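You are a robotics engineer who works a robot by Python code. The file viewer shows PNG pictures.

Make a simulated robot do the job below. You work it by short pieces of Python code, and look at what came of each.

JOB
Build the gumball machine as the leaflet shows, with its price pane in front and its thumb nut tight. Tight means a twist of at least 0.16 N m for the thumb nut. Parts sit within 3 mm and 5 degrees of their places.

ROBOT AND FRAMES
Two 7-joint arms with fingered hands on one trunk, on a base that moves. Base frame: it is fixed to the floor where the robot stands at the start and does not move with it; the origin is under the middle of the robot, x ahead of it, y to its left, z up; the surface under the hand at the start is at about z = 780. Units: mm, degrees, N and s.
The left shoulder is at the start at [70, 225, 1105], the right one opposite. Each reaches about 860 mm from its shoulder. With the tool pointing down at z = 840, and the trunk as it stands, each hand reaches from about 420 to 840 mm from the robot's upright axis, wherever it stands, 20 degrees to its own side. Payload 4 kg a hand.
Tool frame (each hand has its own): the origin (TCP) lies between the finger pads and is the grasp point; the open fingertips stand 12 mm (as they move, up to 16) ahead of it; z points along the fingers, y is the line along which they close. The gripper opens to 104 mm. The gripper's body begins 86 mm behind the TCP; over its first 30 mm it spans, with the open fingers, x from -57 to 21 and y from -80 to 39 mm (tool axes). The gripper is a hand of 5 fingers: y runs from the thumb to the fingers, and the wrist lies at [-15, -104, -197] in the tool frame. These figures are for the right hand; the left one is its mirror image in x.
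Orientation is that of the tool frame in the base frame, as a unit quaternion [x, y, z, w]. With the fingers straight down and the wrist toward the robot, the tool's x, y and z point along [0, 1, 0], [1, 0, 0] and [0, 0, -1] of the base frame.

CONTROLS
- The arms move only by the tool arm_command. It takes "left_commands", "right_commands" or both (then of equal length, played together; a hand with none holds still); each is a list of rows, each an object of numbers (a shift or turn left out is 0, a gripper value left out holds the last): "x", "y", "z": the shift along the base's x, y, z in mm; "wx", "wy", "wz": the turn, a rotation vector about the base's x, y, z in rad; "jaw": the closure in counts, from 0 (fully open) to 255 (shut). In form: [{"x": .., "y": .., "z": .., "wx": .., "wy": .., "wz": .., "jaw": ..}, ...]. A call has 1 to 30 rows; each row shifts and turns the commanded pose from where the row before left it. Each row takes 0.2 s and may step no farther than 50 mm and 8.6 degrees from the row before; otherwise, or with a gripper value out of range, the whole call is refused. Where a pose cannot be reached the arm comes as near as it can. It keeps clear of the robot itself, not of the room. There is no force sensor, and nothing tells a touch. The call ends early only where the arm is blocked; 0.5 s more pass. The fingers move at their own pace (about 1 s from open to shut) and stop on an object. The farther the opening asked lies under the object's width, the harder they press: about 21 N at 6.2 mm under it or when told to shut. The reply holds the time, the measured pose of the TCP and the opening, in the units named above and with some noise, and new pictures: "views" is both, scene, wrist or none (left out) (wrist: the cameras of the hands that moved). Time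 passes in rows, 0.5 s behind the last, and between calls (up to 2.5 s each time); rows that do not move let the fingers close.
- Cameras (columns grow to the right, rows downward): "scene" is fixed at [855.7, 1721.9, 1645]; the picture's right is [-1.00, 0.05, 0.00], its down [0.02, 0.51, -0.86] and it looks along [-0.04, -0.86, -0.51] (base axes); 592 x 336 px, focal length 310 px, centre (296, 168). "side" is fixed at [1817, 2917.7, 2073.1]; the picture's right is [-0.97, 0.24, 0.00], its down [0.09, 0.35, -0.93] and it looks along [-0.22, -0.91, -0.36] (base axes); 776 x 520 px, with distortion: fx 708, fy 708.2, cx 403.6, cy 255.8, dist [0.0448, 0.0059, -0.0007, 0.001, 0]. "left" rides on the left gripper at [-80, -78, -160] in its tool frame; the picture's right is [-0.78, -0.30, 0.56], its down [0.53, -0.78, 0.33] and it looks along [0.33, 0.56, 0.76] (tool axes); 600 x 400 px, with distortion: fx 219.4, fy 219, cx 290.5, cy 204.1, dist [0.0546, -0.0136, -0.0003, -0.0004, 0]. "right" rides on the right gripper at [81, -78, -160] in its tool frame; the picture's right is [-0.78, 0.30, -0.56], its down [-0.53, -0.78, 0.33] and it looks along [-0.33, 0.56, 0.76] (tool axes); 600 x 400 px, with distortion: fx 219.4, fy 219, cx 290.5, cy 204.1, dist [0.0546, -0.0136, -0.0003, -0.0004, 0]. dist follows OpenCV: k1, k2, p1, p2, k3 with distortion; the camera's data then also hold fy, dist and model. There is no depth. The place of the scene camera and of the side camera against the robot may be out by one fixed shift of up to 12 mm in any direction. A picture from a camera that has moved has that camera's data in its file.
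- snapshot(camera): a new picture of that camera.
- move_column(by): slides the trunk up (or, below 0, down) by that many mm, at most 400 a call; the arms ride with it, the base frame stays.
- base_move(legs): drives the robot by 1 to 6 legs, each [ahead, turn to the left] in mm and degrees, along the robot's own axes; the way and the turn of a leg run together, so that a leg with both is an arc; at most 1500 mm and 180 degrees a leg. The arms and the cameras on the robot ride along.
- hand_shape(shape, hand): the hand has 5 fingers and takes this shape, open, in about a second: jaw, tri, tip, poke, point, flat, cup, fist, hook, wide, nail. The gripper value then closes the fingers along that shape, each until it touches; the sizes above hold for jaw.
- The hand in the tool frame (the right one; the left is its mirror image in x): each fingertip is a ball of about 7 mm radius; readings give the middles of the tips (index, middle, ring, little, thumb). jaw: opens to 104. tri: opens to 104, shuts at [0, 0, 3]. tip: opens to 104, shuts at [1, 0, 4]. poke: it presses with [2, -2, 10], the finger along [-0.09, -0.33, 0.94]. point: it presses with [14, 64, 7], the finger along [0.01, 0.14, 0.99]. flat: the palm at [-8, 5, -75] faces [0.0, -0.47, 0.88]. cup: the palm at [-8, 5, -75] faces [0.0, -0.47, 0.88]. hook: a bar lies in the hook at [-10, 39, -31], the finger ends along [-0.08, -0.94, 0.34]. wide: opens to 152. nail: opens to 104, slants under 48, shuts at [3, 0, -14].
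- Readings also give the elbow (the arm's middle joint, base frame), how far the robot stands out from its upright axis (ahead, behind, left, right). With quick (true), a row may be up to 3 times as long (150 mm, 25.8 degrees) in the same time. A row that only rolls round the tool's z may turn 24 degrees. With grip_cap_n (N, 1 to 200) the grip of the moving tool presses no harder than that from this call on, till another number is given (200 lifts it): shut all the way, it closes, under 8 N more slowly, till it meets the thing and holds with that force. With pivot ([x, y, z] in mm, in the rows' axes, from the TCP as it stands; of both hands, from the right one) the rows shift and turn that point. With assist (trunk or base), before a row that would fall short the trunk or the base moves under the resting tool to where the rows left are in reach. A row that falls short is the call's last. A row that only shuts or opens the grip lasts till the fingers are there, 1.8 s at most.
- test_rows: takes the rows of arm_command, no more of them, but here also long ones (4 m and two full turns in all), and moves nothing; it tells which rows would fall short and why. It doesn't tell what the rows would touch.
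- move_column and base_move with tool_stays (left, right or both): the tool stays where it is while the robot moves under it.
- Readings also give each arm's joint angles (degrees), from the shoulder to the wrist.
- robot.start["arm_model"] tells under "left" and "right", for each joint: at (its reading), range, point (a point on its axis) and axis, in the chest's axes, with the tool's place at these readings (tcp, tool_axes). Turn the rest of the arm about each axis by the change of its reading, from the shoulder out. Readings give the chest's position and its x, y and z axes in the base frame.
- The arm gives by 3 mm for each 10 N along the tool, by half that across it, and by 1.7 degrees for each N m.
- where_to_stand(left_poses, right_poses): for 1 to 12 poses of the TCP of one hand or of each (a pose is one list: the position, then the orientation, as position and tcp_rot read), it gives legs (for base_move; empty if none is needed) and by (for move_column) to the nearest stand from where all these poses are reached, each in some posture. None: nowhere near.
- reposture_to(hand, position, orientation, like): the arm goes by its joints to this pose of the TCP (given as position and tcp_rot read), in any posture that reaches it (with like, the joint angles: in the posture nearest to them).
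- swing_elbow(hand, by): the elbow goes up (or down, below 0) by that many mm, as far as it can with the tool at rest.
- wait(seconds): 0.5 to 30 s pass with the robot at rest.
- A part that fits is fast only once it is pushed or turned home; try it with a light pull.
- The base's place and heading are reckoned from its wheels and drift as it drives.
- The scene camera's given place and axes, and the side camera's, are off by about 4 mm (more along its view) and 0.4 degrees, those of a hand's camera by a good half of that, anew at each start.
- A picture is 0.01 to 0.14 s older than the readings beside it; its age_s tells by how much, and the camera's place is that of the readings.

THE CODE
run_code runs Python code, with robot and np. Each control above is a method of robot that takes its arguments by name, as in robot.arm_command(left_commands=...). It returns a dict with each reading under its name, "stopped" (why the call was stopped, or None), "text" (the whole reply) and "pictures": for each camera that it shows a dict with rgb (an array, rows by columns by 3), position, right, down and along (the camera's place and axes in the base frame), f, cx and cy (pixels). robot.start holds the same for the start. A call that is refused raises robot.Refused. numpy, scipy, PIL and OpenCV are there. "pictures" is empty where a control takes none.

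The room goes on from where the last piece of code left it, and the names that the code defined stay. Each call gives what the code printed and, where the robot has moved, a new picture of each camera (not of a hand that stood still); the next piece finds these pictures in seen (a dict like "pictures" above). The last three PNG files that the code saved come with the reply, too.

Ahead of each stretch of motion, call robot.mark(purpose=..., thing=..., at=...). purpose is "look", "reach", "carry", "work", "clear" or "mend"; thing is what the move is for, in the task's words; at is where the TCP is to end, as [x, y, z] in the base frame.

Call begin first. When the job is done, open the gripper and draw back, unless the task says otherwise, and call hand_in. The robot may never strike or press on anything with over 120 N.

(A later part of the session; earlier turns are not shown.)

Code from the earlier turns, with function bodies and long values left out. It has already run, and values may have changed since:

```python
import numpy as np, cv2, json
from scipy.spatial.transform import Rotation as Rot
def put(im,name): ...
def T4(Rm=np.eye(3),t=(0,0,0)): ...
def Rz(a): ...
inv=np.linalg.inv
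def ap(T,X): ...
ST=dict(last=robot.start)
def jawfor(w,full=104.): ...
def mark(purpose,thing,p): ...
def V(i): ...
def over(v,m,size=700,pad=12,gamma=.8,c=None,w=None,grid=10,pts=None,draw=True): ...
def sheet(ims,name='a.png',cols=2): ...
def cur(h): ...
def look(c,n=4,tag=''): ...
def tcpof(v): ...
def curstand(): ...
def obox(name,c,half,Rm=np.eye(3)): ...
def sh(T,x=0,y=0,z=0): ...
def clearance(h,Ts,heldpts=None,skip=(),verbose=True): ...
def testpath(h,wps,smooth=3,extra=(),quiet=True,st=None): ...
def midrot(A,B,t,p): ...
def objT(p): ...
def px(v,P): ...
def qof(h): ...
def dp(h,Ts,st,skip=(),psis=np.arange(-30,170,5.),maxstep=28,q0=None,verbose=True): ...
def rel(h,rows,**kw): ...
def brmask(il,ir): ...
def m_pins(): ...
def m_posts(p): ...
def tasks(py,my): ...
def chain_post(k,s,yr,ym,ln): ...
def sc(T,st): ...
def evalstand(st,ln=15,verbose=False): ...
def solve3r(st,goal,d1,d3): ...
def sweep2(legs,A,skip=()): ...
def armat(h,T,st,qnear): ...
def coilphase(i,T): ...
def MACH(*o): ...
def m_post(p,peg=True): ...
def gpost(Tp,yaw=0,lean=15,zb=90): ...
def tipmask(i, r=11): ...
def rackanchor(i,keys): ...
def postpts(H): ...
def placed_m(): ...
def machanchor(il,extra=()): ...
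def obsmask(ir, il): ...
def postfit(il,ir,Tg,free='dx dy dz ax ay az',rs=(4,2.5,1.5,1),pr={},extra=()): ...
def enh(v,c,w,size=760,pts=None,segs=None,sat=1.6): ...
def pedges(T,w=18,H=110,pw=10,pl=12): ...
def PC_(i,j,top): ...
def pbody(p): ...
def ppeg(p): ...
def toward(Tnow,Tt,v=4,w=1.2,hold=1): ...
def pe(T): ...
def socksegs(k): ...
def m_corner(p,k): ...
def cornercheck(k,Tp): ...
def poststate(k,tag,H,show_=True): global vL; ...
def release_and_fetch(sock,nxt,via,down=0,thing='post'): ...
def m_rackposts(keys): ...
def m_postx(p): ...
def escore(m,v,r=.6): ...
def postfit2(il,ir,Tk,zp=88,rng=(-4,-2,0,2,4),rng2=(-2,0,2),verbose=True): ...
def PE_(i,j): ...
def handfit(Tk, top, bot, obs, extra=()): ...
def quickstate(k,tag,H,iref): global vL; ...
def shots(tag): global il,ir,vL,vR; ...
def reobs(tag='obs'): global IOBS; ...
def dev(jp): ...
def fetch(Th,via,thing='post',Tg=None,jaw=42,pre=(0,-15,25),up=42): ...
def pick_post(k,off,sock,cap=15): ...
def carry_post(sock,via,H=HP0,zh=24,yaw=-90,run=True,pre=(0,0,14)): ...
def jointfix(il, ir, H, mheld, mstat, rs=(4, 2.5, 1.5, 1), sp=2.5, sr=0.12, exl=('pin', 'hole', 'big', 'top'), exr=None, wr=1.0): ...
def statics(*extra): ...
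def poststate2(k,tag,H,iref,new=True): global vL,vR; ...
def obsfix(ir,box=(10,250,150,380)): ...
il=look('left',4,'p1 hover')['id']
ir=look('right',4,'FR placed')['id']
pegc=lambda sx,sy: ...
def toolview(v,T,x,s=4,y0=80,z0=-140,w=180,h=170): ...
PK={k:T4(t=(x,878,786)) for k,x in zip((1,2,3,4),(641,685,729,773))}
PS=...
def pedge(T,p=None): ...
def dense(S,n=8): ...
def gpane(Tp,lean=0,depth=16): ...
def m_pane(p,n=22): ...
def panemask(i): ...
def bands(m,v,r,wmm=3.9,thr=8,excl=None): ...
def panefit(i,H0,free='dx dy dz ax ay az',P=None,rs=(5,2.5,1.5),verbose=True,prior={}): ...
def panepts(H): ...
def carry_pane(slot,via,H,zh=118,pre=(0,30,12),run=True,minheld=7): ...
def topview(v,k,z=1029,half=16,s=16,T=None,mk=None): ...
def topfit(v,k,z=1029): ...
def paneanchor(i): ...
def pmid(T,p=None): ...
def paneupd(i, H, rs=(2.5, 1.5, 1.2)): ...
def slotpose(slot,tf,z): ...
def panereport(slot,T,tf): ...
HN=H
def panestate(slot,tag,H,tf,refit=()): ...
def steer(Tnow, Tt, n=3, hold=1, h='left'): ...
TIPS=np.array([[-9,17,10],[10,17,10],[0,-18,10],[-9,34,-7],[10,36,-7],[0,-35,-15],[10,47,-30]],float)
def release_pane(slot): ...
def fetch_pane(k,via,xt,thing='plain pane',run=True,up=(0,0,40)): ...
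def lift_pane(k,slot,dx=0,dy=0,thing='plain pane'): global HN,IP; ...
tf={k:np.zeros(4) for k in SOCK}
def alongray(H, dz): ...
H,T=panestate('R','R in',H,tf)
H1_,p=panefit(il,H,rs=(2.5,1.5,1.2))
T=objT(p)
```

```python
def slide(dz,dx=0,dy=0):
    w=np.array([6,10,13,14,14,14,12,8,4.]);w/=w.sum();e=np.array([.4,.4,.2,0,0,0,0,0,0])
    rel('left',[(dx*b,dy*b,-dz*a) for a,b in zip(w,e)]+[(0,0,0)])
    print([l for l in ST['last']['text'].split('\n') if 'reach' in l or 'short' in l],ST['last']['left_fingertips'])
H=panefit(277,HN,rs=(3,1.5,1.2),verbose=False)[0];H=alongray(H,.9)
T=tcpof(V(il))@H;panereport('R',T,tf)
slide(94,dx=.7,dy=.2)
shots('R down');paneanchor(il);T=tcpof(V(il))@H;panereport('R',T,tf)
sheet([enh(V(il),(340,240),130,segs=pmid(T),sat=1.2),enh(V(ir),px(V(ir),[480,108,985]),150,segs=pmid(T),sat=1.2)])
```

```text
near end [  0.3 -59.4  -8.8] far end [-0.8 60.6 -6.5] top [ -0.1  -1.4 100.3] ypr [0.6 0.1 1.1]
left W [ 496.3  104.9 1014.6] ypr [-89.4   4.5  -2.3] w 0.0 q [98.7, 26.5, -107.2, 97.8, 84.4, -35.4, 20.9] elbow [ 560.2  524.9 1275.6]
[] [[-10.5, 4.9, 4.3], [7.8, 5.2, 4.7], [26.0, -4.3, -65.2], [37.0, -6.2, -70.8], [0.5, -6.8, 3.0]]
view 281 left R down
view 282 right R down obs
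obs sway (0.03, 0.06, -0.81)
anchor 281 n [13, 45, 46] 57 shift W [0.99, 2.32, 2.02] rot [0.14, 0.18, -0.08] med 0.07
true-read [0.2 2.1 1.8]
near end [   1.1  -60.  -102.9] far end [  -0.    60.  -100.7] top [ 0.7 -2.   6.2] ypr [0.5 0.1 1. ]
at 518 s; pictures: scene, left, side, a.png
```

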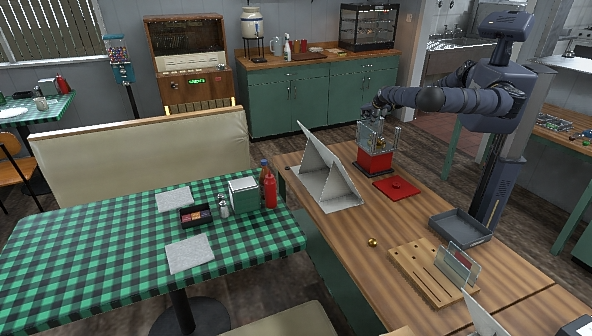

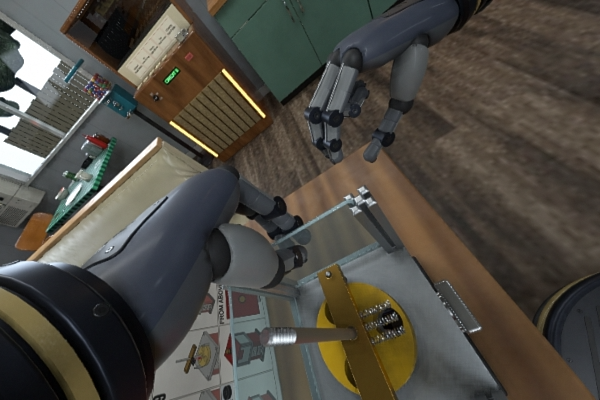

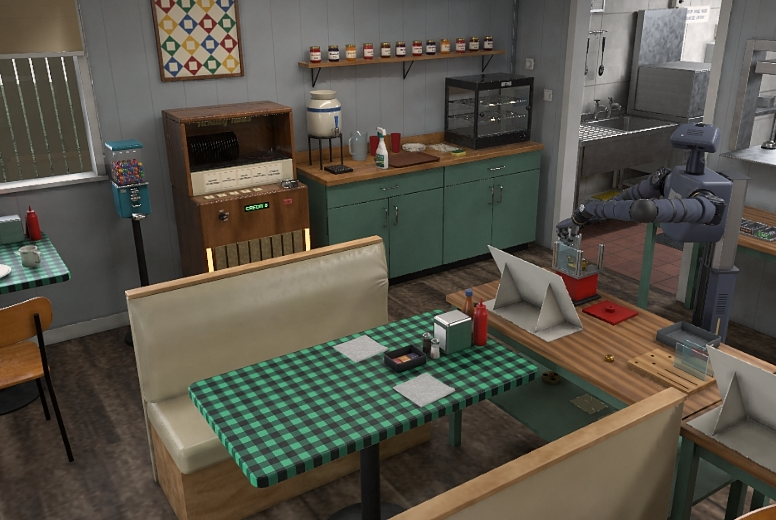

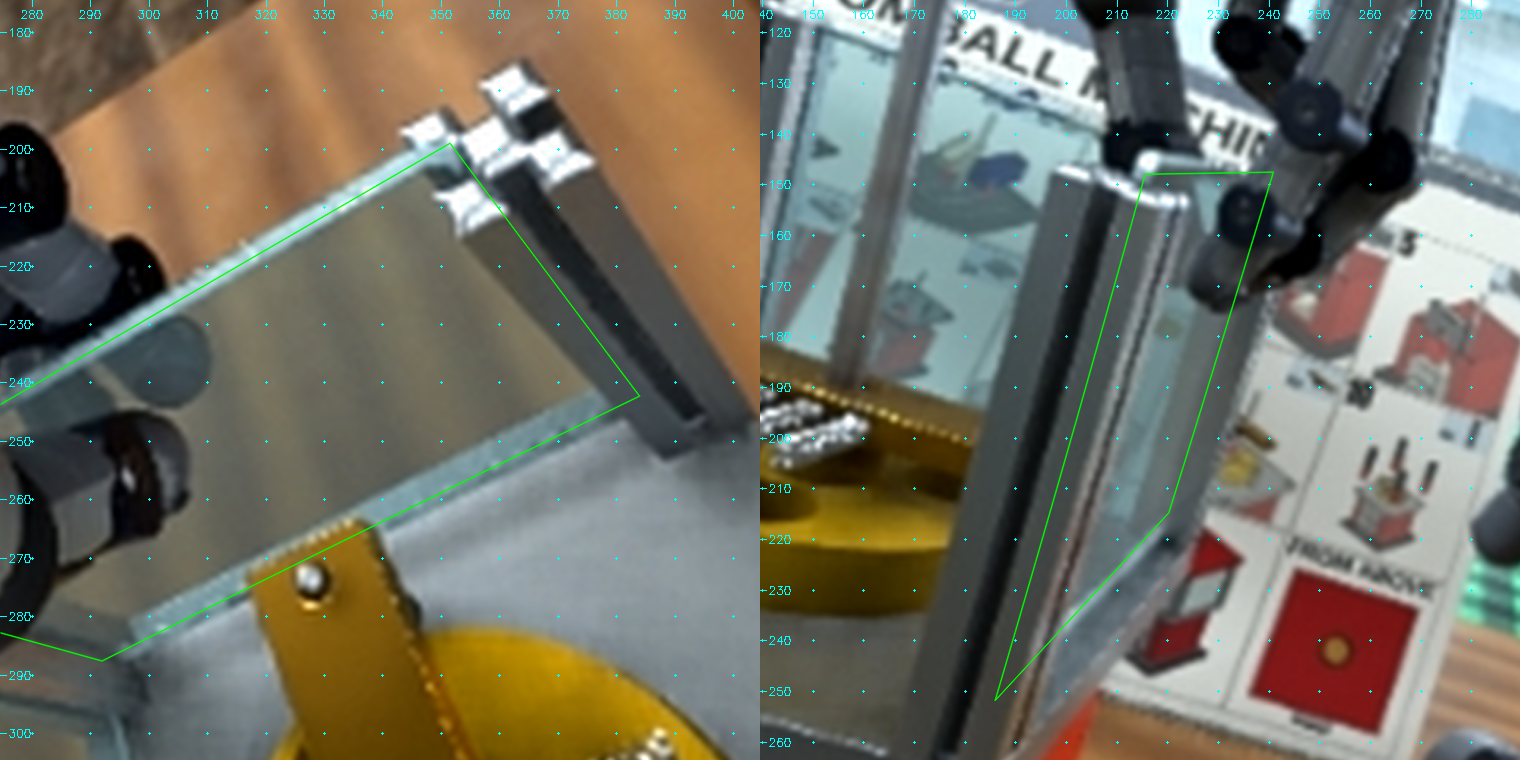

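```python
z0=cur('left')[2,3]
rel('left',[(0,.3,-3),(0,.2,-2.7),(0,0,-2),(0,0,0)])
shots('R seat');paneanchor(il);print(ST['last']['left_fingertips'],cur('left')[2,3]-z0)
S=slotpose('R',tf,921)
sheet([enh(V(il),(340,240),130,segs=pmid(S),sat=1.2),enh(V(il),(355,200),40,sat=1.2),enh(V(ir),(222,155),50,segs=pmid(S),sat=1.2),enh(V(ir),(205,238),50,segs=pmid(S),sat=1.2)])
```

```text
left W [ 495.7  107.4 1009.6] ypr [-89.4   4.7  -2.2] w 0.0 q [98.1, 26.6, -107.4, 98.0, 83.3, -34.8, 21.2] elbow [ 561.3  523.5 1270.5]
view 283 left R seat
view 284 right R seat obs
obs sway (0.04, 0.75, -1.0)
anchor 283 n [13, 45, 48] 47 shift W [1.27, 0.8, 0.55] rot [0.03, 0.2, 0.07] med 0.08
true-read [0.7 0.9 0.3]
[[-7.7, 4.8, 5.6], [7.8, 5.2, 4.7], [26.0, -4.3, -65.2], [37.0, -6.2, -70.8], [0.5, -6.8, 3.0]] -5.040649519774206
at 519 s; pictures: scene, left, side, a.png
```

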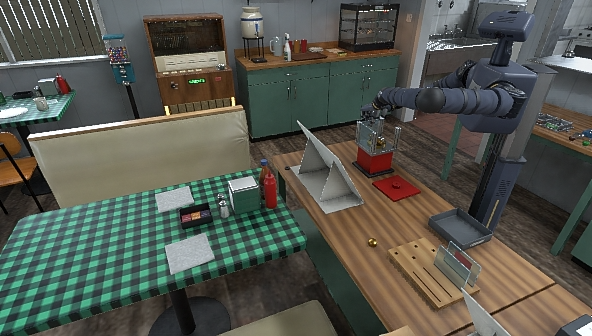

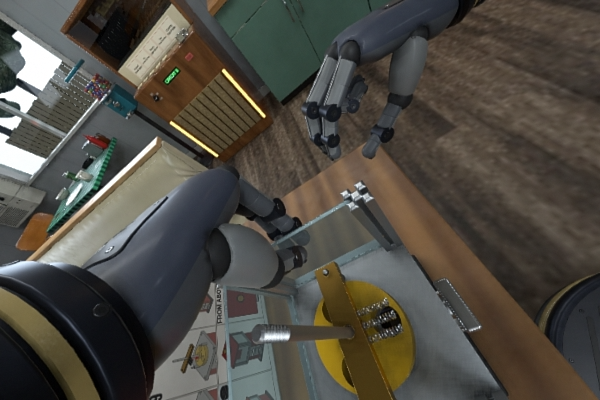

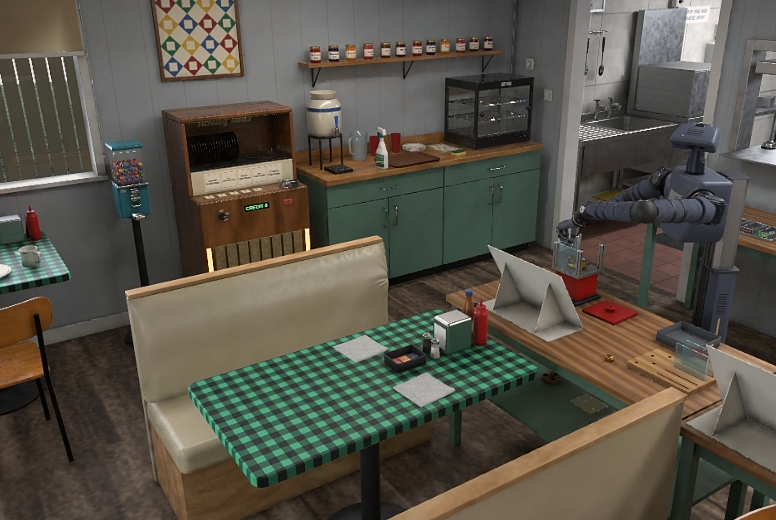

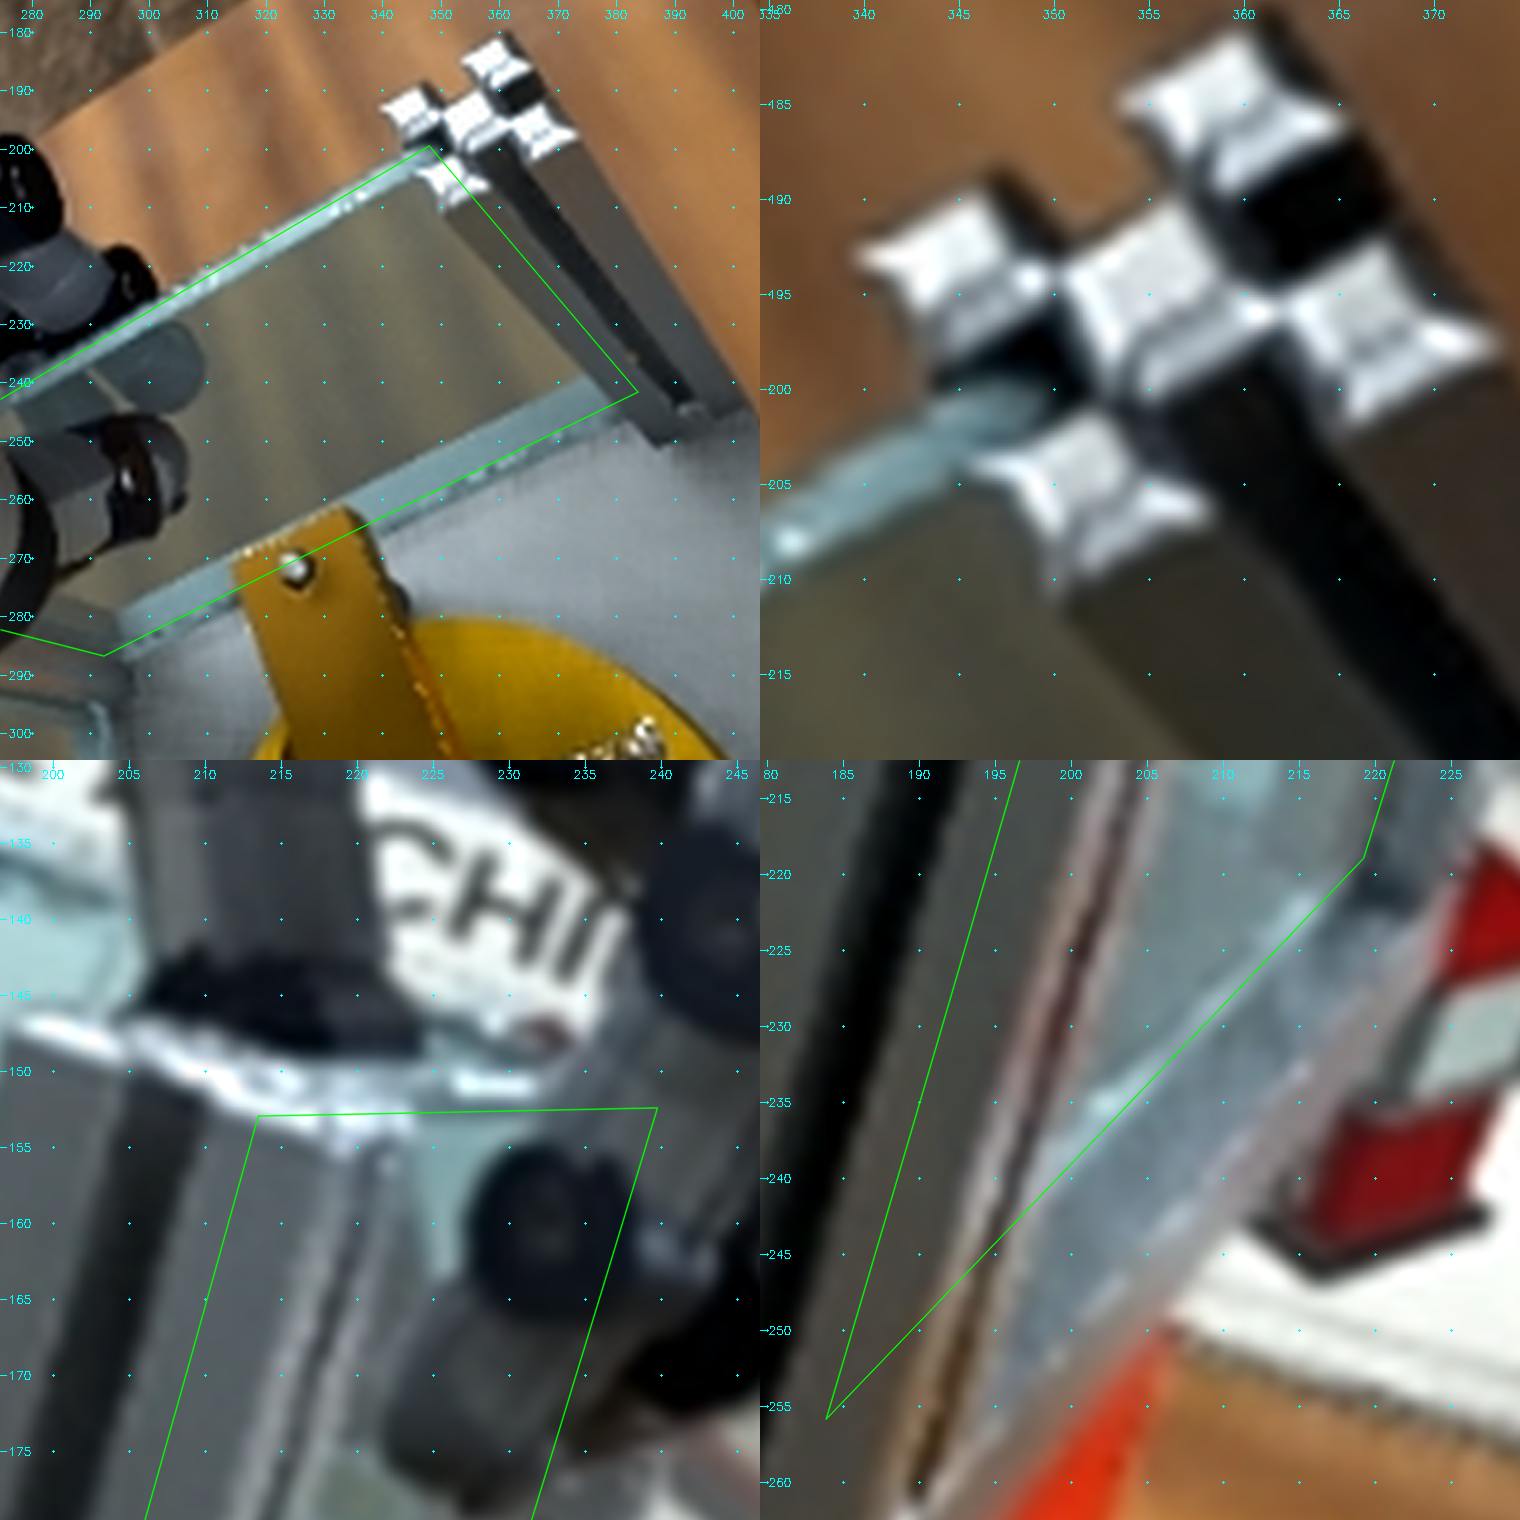

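```python
def release_pane(slot,up=2.):
    mark('clear','pane',sh(cur('left'),z=45))
    rel('left',[(0,0,up,jawfor(16)),(0,0,0),(0,0,0)]);S=PS[slot];obox('pane'+slot,(*S[:2,3],975),(2,62,54),S[:3,:3])
obox('paneR',(494.5,108.4,975),(2,62,54),Rz(-90))
via=[(.0,(497,104,1092),30),(.1,(508,160,1118),40),(.35,(560,360,1105),48),(.7,(630,600,1040),48),(.95,(672,795,972),46)]
if fetch_pane(2,via,684.1,run=False,up=(0,-2,40)):
    release_pane('R')
    if fetch_pane(2,via,684.1,up=(0,-2,40)):
        v=look('left',4,'pane2 pre');print(ST['last']['left_fingertips'])
        PK[2]=T4(t=(684.1,878,784));w=look('right',4,'R released');obsfix(w['id']);w=V(w['id'])
        sheet([enh(v,(325,245),130,segs=pmid(PK[2]),sat=1.2),enh(w,px(w,[520,140,985]),170,segs=pmid(PS['R']),sat=1.2)])
```

```text
left every row is in reach
hand [7, 8, 9, 14, 32, 51, 67, 82, 104, 114, 134, 164, 189, 219, 234, 245, 261, 223, 186, 151, 123, 105, 89, 73, 58, 44, 32, 22, 14, 11]
held [14, 14, 13, 14, 30, 35, 24, 34, 55, 75, 91, 121, 154, 194, 212, 218, 228, 216, 175, 134, 96, 68, 52, 37, 23, 15, 14, 10, 6, 6]
30 51
not run True
left W [ 495.3  106.9 1009. ] ypr [-89.4   4.5  -2.3] w 13.7 q [98.1, 26.6, -107.4, 97.9, 83.6, -35.0, 21.1] elbow [ 561.3  523.5 1270.5]
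left every row is in reach
hand [7, 9, 10, 15, 32, 51, 67, 82, 103, 114, 134, 163, 189, 219, 233, 245, 261, 223, 186, 151, 123, 105, 89, 73, 58, 44, 32, 22, 14, 11]
held [14, 13, 13, 13, 30, 35, 24, 34, 54, 74, 90, 121, 154, 193, 212, 218, 229, 217, 175, 135, 96, 68, 52, 37, 23, 15, 14, 10, 6, 6]
30 51
left W [687.1 879.5 875.2] ypr [-0.3 -0.2 -0.1] w 16.6 q [119.5, 122.1, -128.0, 85.8, 72.7, -40.2, 4.6] elbow [ 282.2  893.4 1147.8]
   err [2.5 1.5 1.2] [-0.1  0.2 -0.3] rows 30
[]
view 285 left pane2 pre
[[-9.2, 16.2, 3.9], [8.4, 15.9, 4.2], [24.7, -7.2, -54.6], [36.0, -7.9, -61.8], [-0.4, -17.2, 2.9]]
view 286 right R released
at 526 s; pictures: scene, left, side, a.png
```

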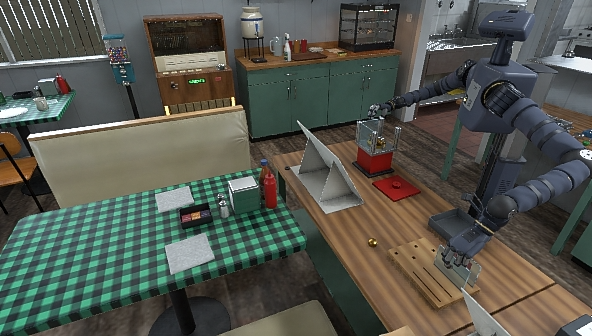

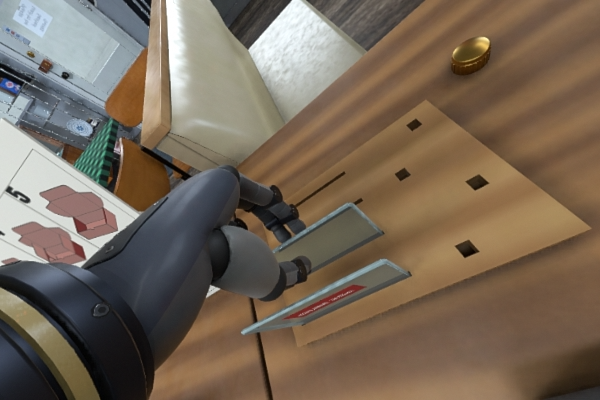

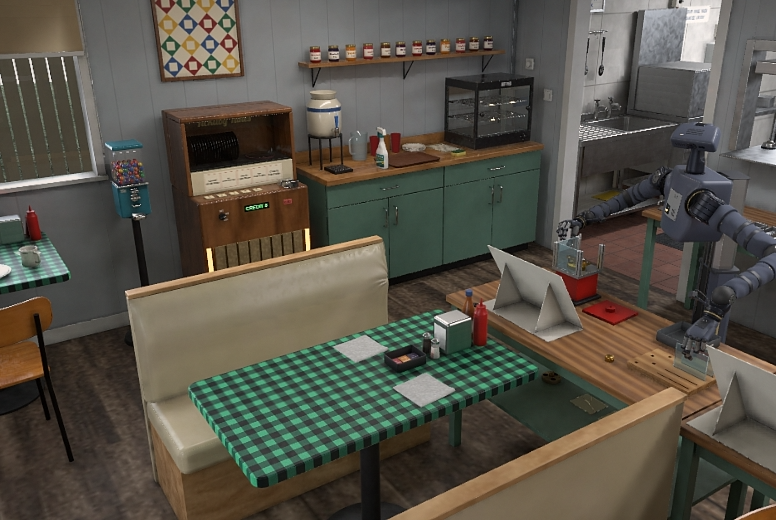

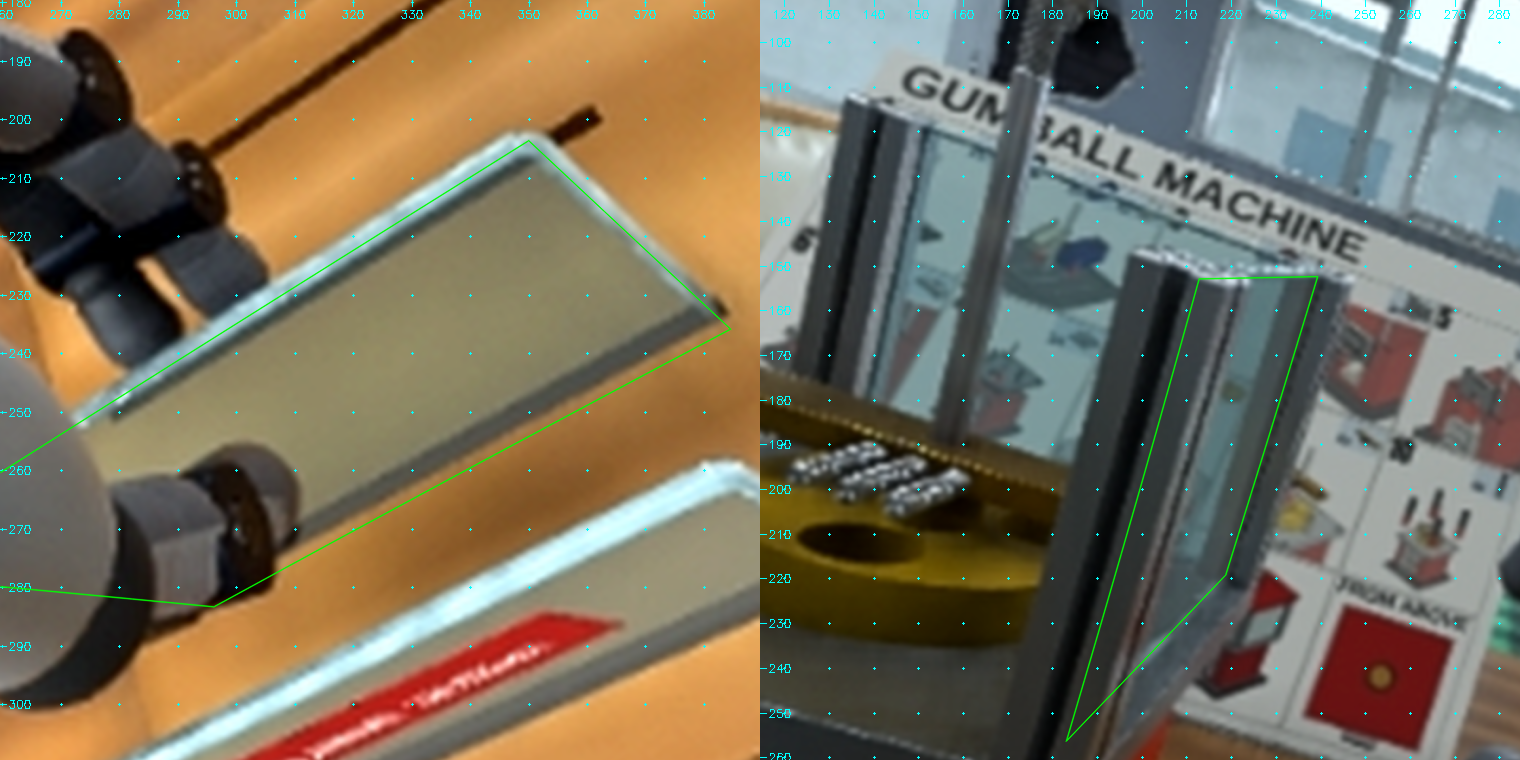

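```python
Tc=cur('left');Th=sh(PS['L'],z=116)@inv(HN);print(Th[:3,3])
viaL=[(.0,(688,830,940),26),(.08,(684,720,1000),44),(.45,(625,540,1095),47),(.85,(535,370,1148),44)]
WL=[(sh(Tc,z=32),25,255)]+[(midrot(Tc,Th,t,P),v,255,7) for t,P,v in viaL]+[(sh(Th,4,30,16),26,255),(Th,12,255)]
ok,Ts=testpath('left',WL,quiet=False,extra=[sh(Th,z=-60),sh(Th,z=-118)]);c=clearance('left',Ts,panepts(HN),skip=('pane2',))
b,path=dp('left',list(Ts[::2])+[sh(Th,z=-60),sh(Th,z=-118)],list(curstand()),('pane2',),q0=qof('left'));print(b);[print(p) for p in path]
```

```text
[ 495.7  240.  1126.5]
left every row is in reach
hand [18, 24, 41, 59, 73, 90, 113, 140, 170, 204, 240, 262, 251, 245, 246, 242, 222, 200, 184, 169, 157, 148, 130, 117, 107, 100, 97]
held [-8, -6, 11, 29, 37, 37, 38, 43, 68, 104, 144, 185, 211, 216, 203, 182, 161, 140, 114, 92, 70, 50, 34, 22, 13, 9, 8]
14.978664721218934
([95, 114, -122, 86, 83, -26, 10], 110, 24)
([96, 116, -118, 88, 81, -31, 10], 105, 28)
([88, 116, -109, 96, 76, -34, 21], 105, 30)
([78, 115, -97, 106, 71, -38, 31], 105, 31)
([77, 113, -88, 115, 71, -46, 34], 100, 29)
([77, 111, -80, 122, 78, -51, 27], 95, 22)
([75, 104, -70, 126, 85, -56, 22], 90, 18)
([76, 96, -63, 128, 90, -61, 18], 85, 15)
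([78, 85, -60, 129, 93, -66, 15], 80, 14)
([78, 72, -56, 127, 94, -71, 13], 75, 16)
([82, 62, -61, 124, 93, -70, 13], 75, 19)
([83, 54, -64, 121, 91, -70, 12], 75, 23)
([83, 50, -65, 119, 88, -69, 13], 75, 25)
([82, 48, -66, 118, 87, -69, 14], 75, 25)
([73, 49, -67, 120, 79, -64, 12], 75, 24)
([65, 49, -68, 119, 72, -60, 11], 75, 24)
at 526 s; pictures: scene, side
```

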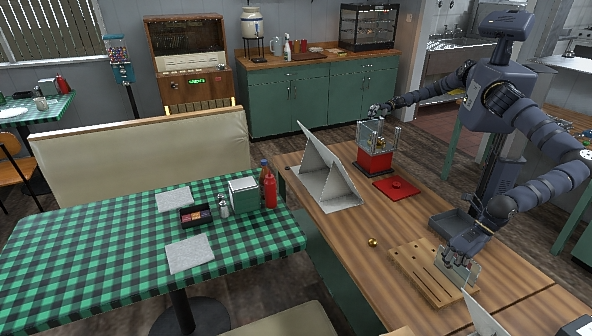

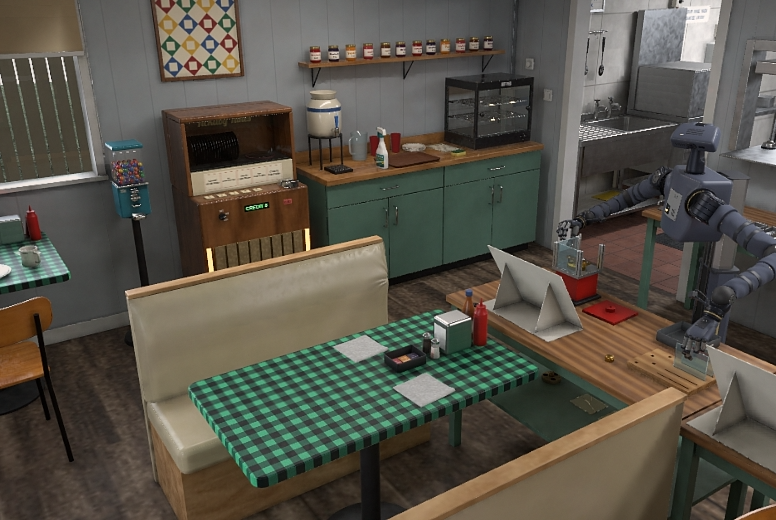

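```python
lift_pane(2,'L',dx=-1.5,dy=-.3)
```

```text
left W [685.3 877.4 875.6] ypr [-0.4 -0.2 -0.1] w 16.4 q [119.3, 122.4, -127.9, 86.3, 72.3, -40.2, 4.9] elbow [ 281.5  891.6 1148.2]
left W [685.5 877.3 875.2] ypr [-0.4 -0.2 -0.1] w 0.0 q [119.3, 122.4, -127.9, 86.3, 72.4, -40.2, 4.9] elbow [ 281.5  891.6 1148.2]
   tips [[-9.1, 5.6, 4.2], [8.6, 6.6, 3.9], [25.9, -7.3, -56.0], [36.0, -7.7, -63.4], [-0.2, -7.5, 2.5]]
left W [684.  877.2 905.3] ypr [-0.4 -0.2 -0.1] w 0.0 q [117.8, 123.3, -122.0, 89.2, 72.2, -45.2, 5.1] elbow [ 272.8  893.5 1153.4]
[[-7.8, 5.0, 3.6], [9.6, 5.0, 4.6], [25.0, -5.9, -64.6], [37.7, -6.9, -69.9], [1.0, -6.6, 2.7]]
view 287 left pane2 lifted
dx=0.68(0.15) dy=4.06(0.21) dz=0.15(0.49) ax=0.84(0.19) ay=-0.62(0.09) az=2.75(0.11) n [ 6 22 17  4] med 0.05 pinch in pane [ 0.   0.1 86.3] bw [np.float64(2.6), np.float64(2.8), np.float64(3.2), np.float64(3.0)]
[0.8 2.9 0.4] [678.8 877.7 816.2]
at 529 s; pictures: scene, left, side, a.png
```

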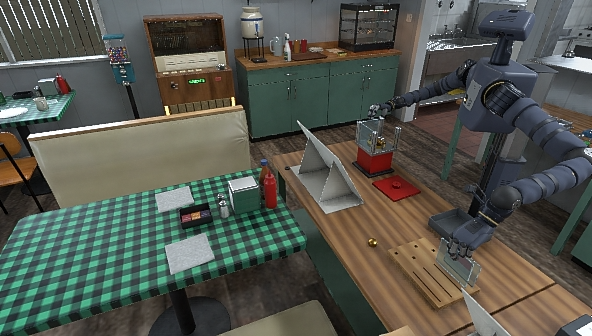

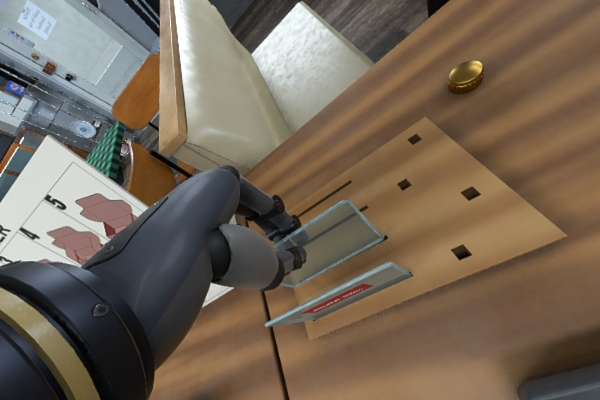

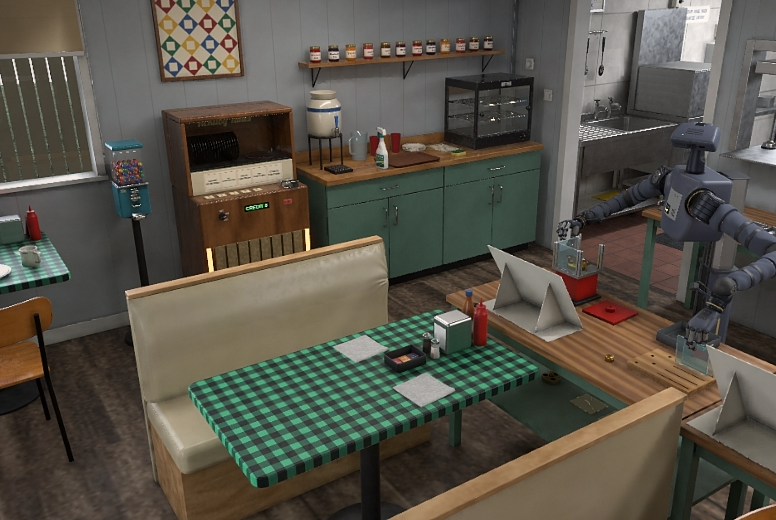

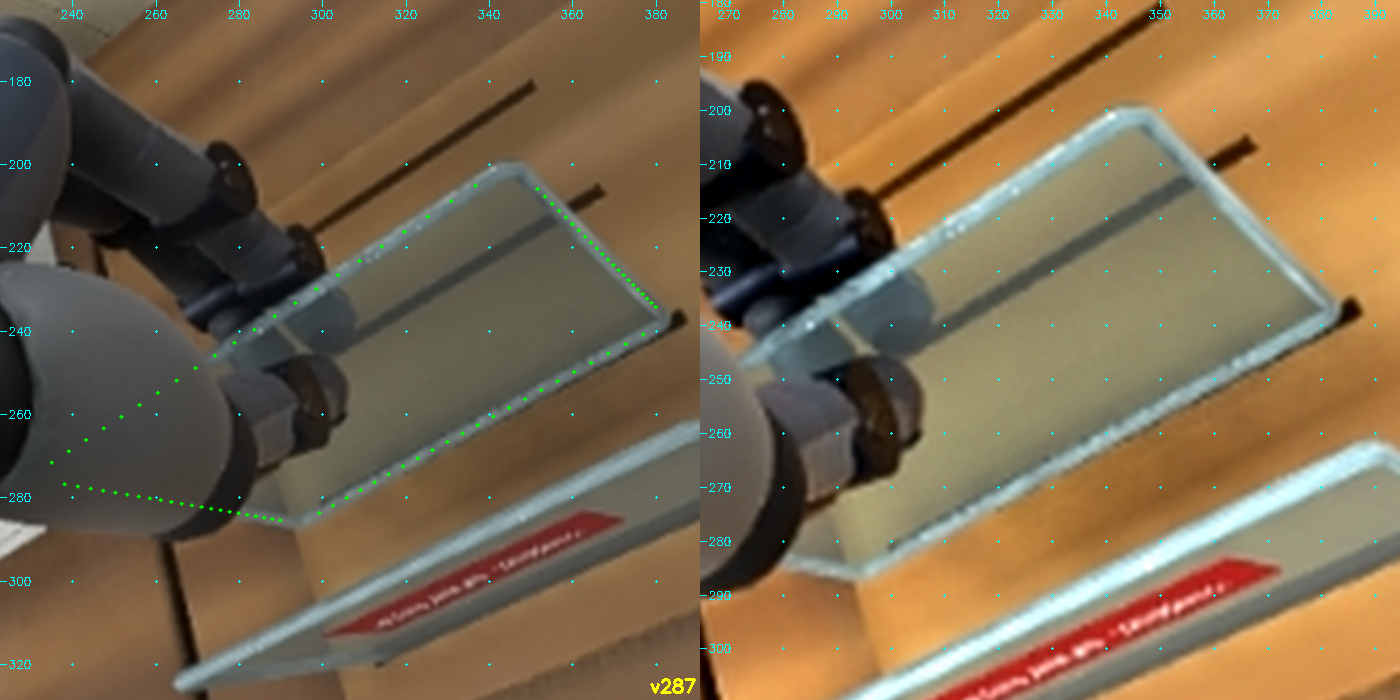

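```python
Th=carry_pane('L',viaL,HN,zh=116,pre=(4,30,16))
H,T=panestate('L','L hover',HN,tf,refit=('BL','FL'));print(ST['last']['left_fingertips'])
print([l for l in ST['last']['text'].split('\n') if 'allow' in l])
H1_,p=panefit(il,H,rs=(2.5,1.5,1.2));panereport('L',objT(p),tf)
put(over(V(il),m_pane(p),gamma=1),'b.png')
```

```text
left every row is in reach
hand [48, 51, 62, 78, 96, 122, 149, 180, 214, 250, 260, 249, 244, 247, 238, 219, 198, 182, 168, 156, 146, 128, 116, 106, 99, 96]
held [20, 24, 34, 38, 39, 40, 48, 78, 114, 155, 191, 213, 213, 201, 177, 158, 137, 112, 90, 69, 49, 33, 22, 13, 9, 8]
mutual 196 26
left W [ 495.1  239.9 1128.1] ypr [-90.7   2.8  -0.5] w 0.0 q [114.2, 49.1, -104.0, 118.1, 98.9, -47.5, 11.9] elbow [ 545.5  662.8 1333.6]
   err [0.5 0.2 1.8] [-0.   0.   0.4] rows 27
[]
view 288 left L hover
view 289 right L hover obs
obs sway (0.03, 0.44, -0.88)
anchor 288 n [19, 65, 40] 175 shift W [1.05, 1.26, 0.54] rot [0.21, 0.11, -0.05] med 0.02
true-read [0.4 0.8 0.5]
in-hand turn (yaw,tilt,roll) [-4.2  2.8 -0.8] n [ 0 21  1  2] med 0.07
{'BL': array([-0.7, -0.4, -3.6,  0.4]), 'FL': array([0.3, 0.2, 2. , 0.6])}
near end [ -8.8 -60.   11.4] far end [-1.4 59.8  9.4] top [ -0.1   1.3 118.3] ypr [-3.6  2.6 -0.9]
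[[-8.6, 5.4, 3.3], [8.5, 6.7, 3.7], [25.5, -3.9, -65.1], [37.3, -5.2, -70.3], [0.8, -7.7, 1.5]]
["left joints allow a turn about the tool's z of: [180.0, -190.0]"]
dx=-0.27(0.31) dy=0.12(0.22) dz=0.30(0.68) ax=-0.06(0.13) ay=0.40(0.22) az=-0.12(0.12) n [ 5 21 11  3] med 0.05 pinch in pane [ 0.2 -0.2 86. ] bw [np.float64(2.6), np.float64(2.9), np.float64(3.9), np.float64(2.5)]
near end [ -9.1 -60.2  12.1] far end [-1.4 59.5  9.3] top [ -0.3   1.8 118.6] ypr [-3.7  2.5 -1.3]
at 535 s; pictures: scene, left, side, a.png, b.png
```

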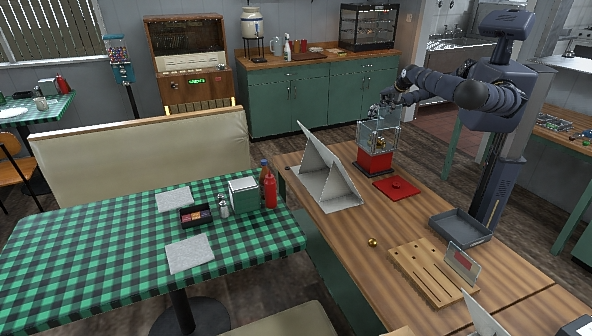

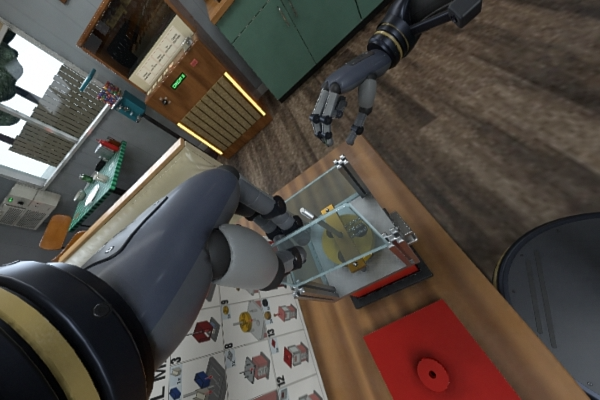

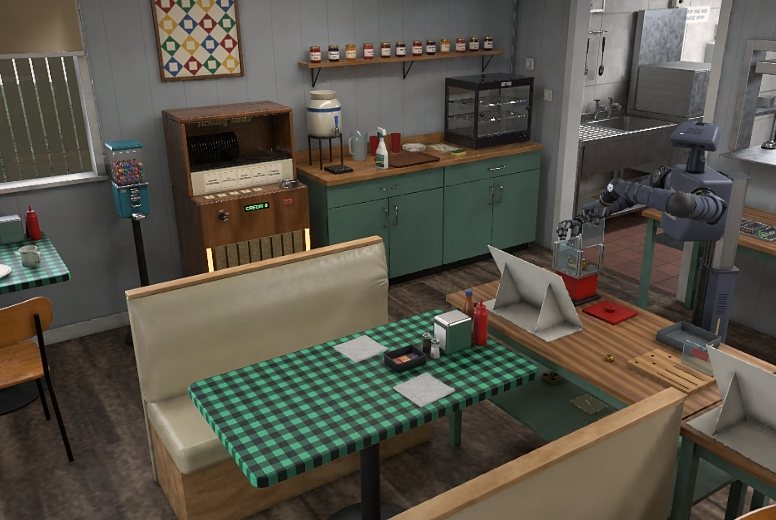

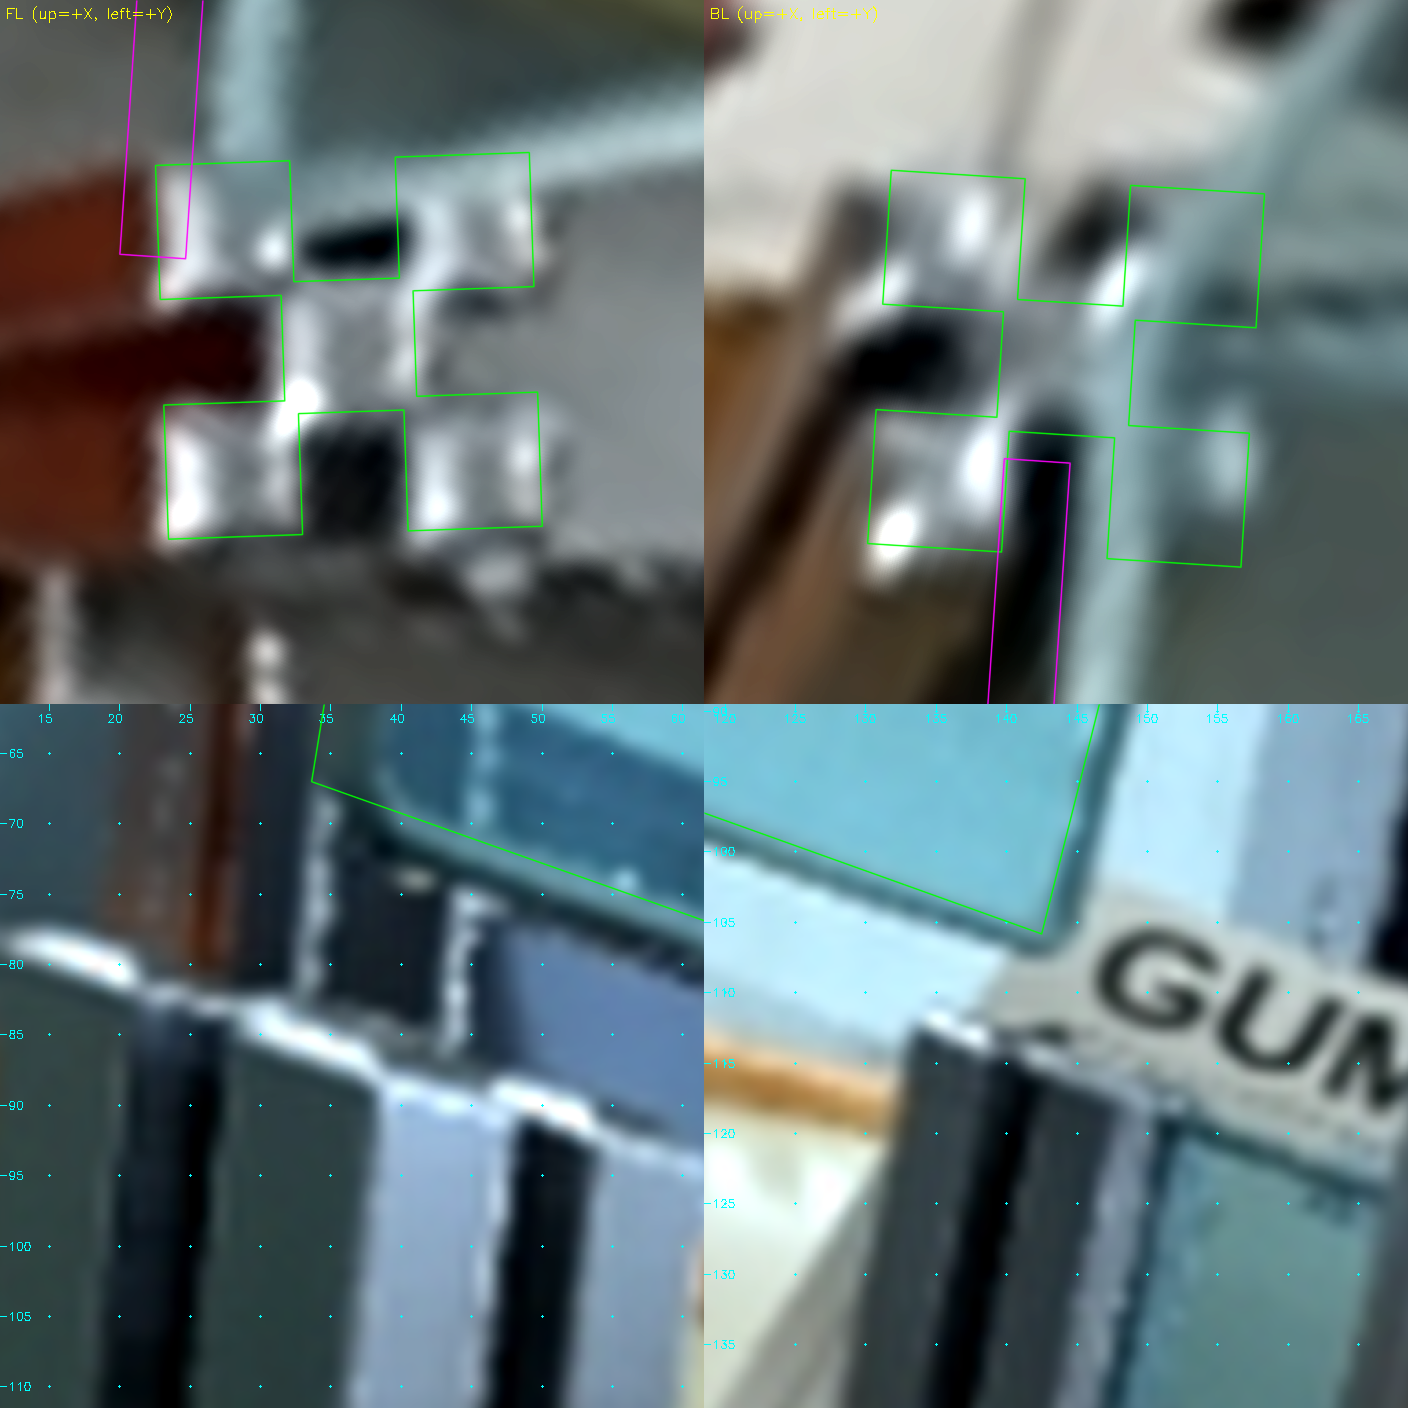

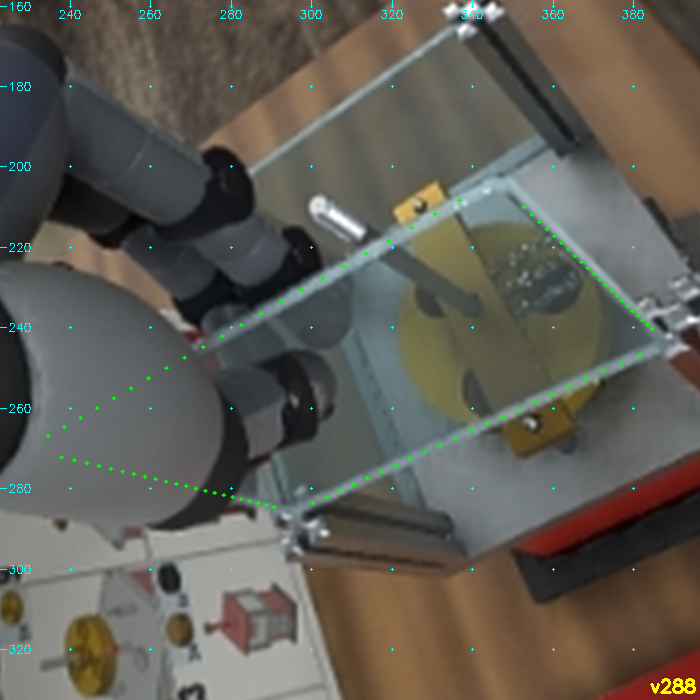

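```python
tf['BL']=np.array([-.2,-.5,0,0])
H=alongray(H,1.2);T=tcpof(V(il))@H;panereport('L',T,tf)
steer(T,slotpose('L',tf,1031.5),5)
H,T=panestate('L','L low',H,tf);print(ST['last']['left_fingertips'])
```

```text
near end [ -8.5 -59.9  10.2] far end [-1.1 59.9  8.3] top [  0.3   1.4 117.1] ypr [-3.6  2.6 -0.9]
left W [ 494.4  239.7 1121.8] ypr [-87.6   5.3   0.5] w 0.0 q [115.3, 50.2, -106.5, 121.5, 91.8, -44.0, 19.6] elbow [ 544.8  670.7 1330.3]
view 290 left L low
view 291 right L low obs
obs sway (0.03, 0.81, -0.94)
anchor 290 n [25, 73, 42] 170 shift W [0.73, 1.3, 0.58] rot [0.12, 0.13, -0.01] med 0.02
true-read [0.2 1.  0.4]
in-hand turn (yaw,tilt,roll) [-0.1  0.1 -0.5] n [ 0 22  9  2] med 0.08
{'BL': array([-0.5, -0.8, -4. ,  0.4]), 'FL': array([0.3, 0.3, 2.1, 0.6])}
near end [ -1.6 -60.    3. ] far end [-0.5 60.   2.5] top [ -0.5   0.5 110.8] ypr [-0.5  0.3 -0.2]
[[-8.6, 5.4, 3.3], [8.5, 6.7, 3.7], [25.5, -3.9, -65.1], [37.3, -5.2, -70.3], [0.8, -7.7, 1.5]]
at 536 s; pictures: scene, left, side, a.png
```

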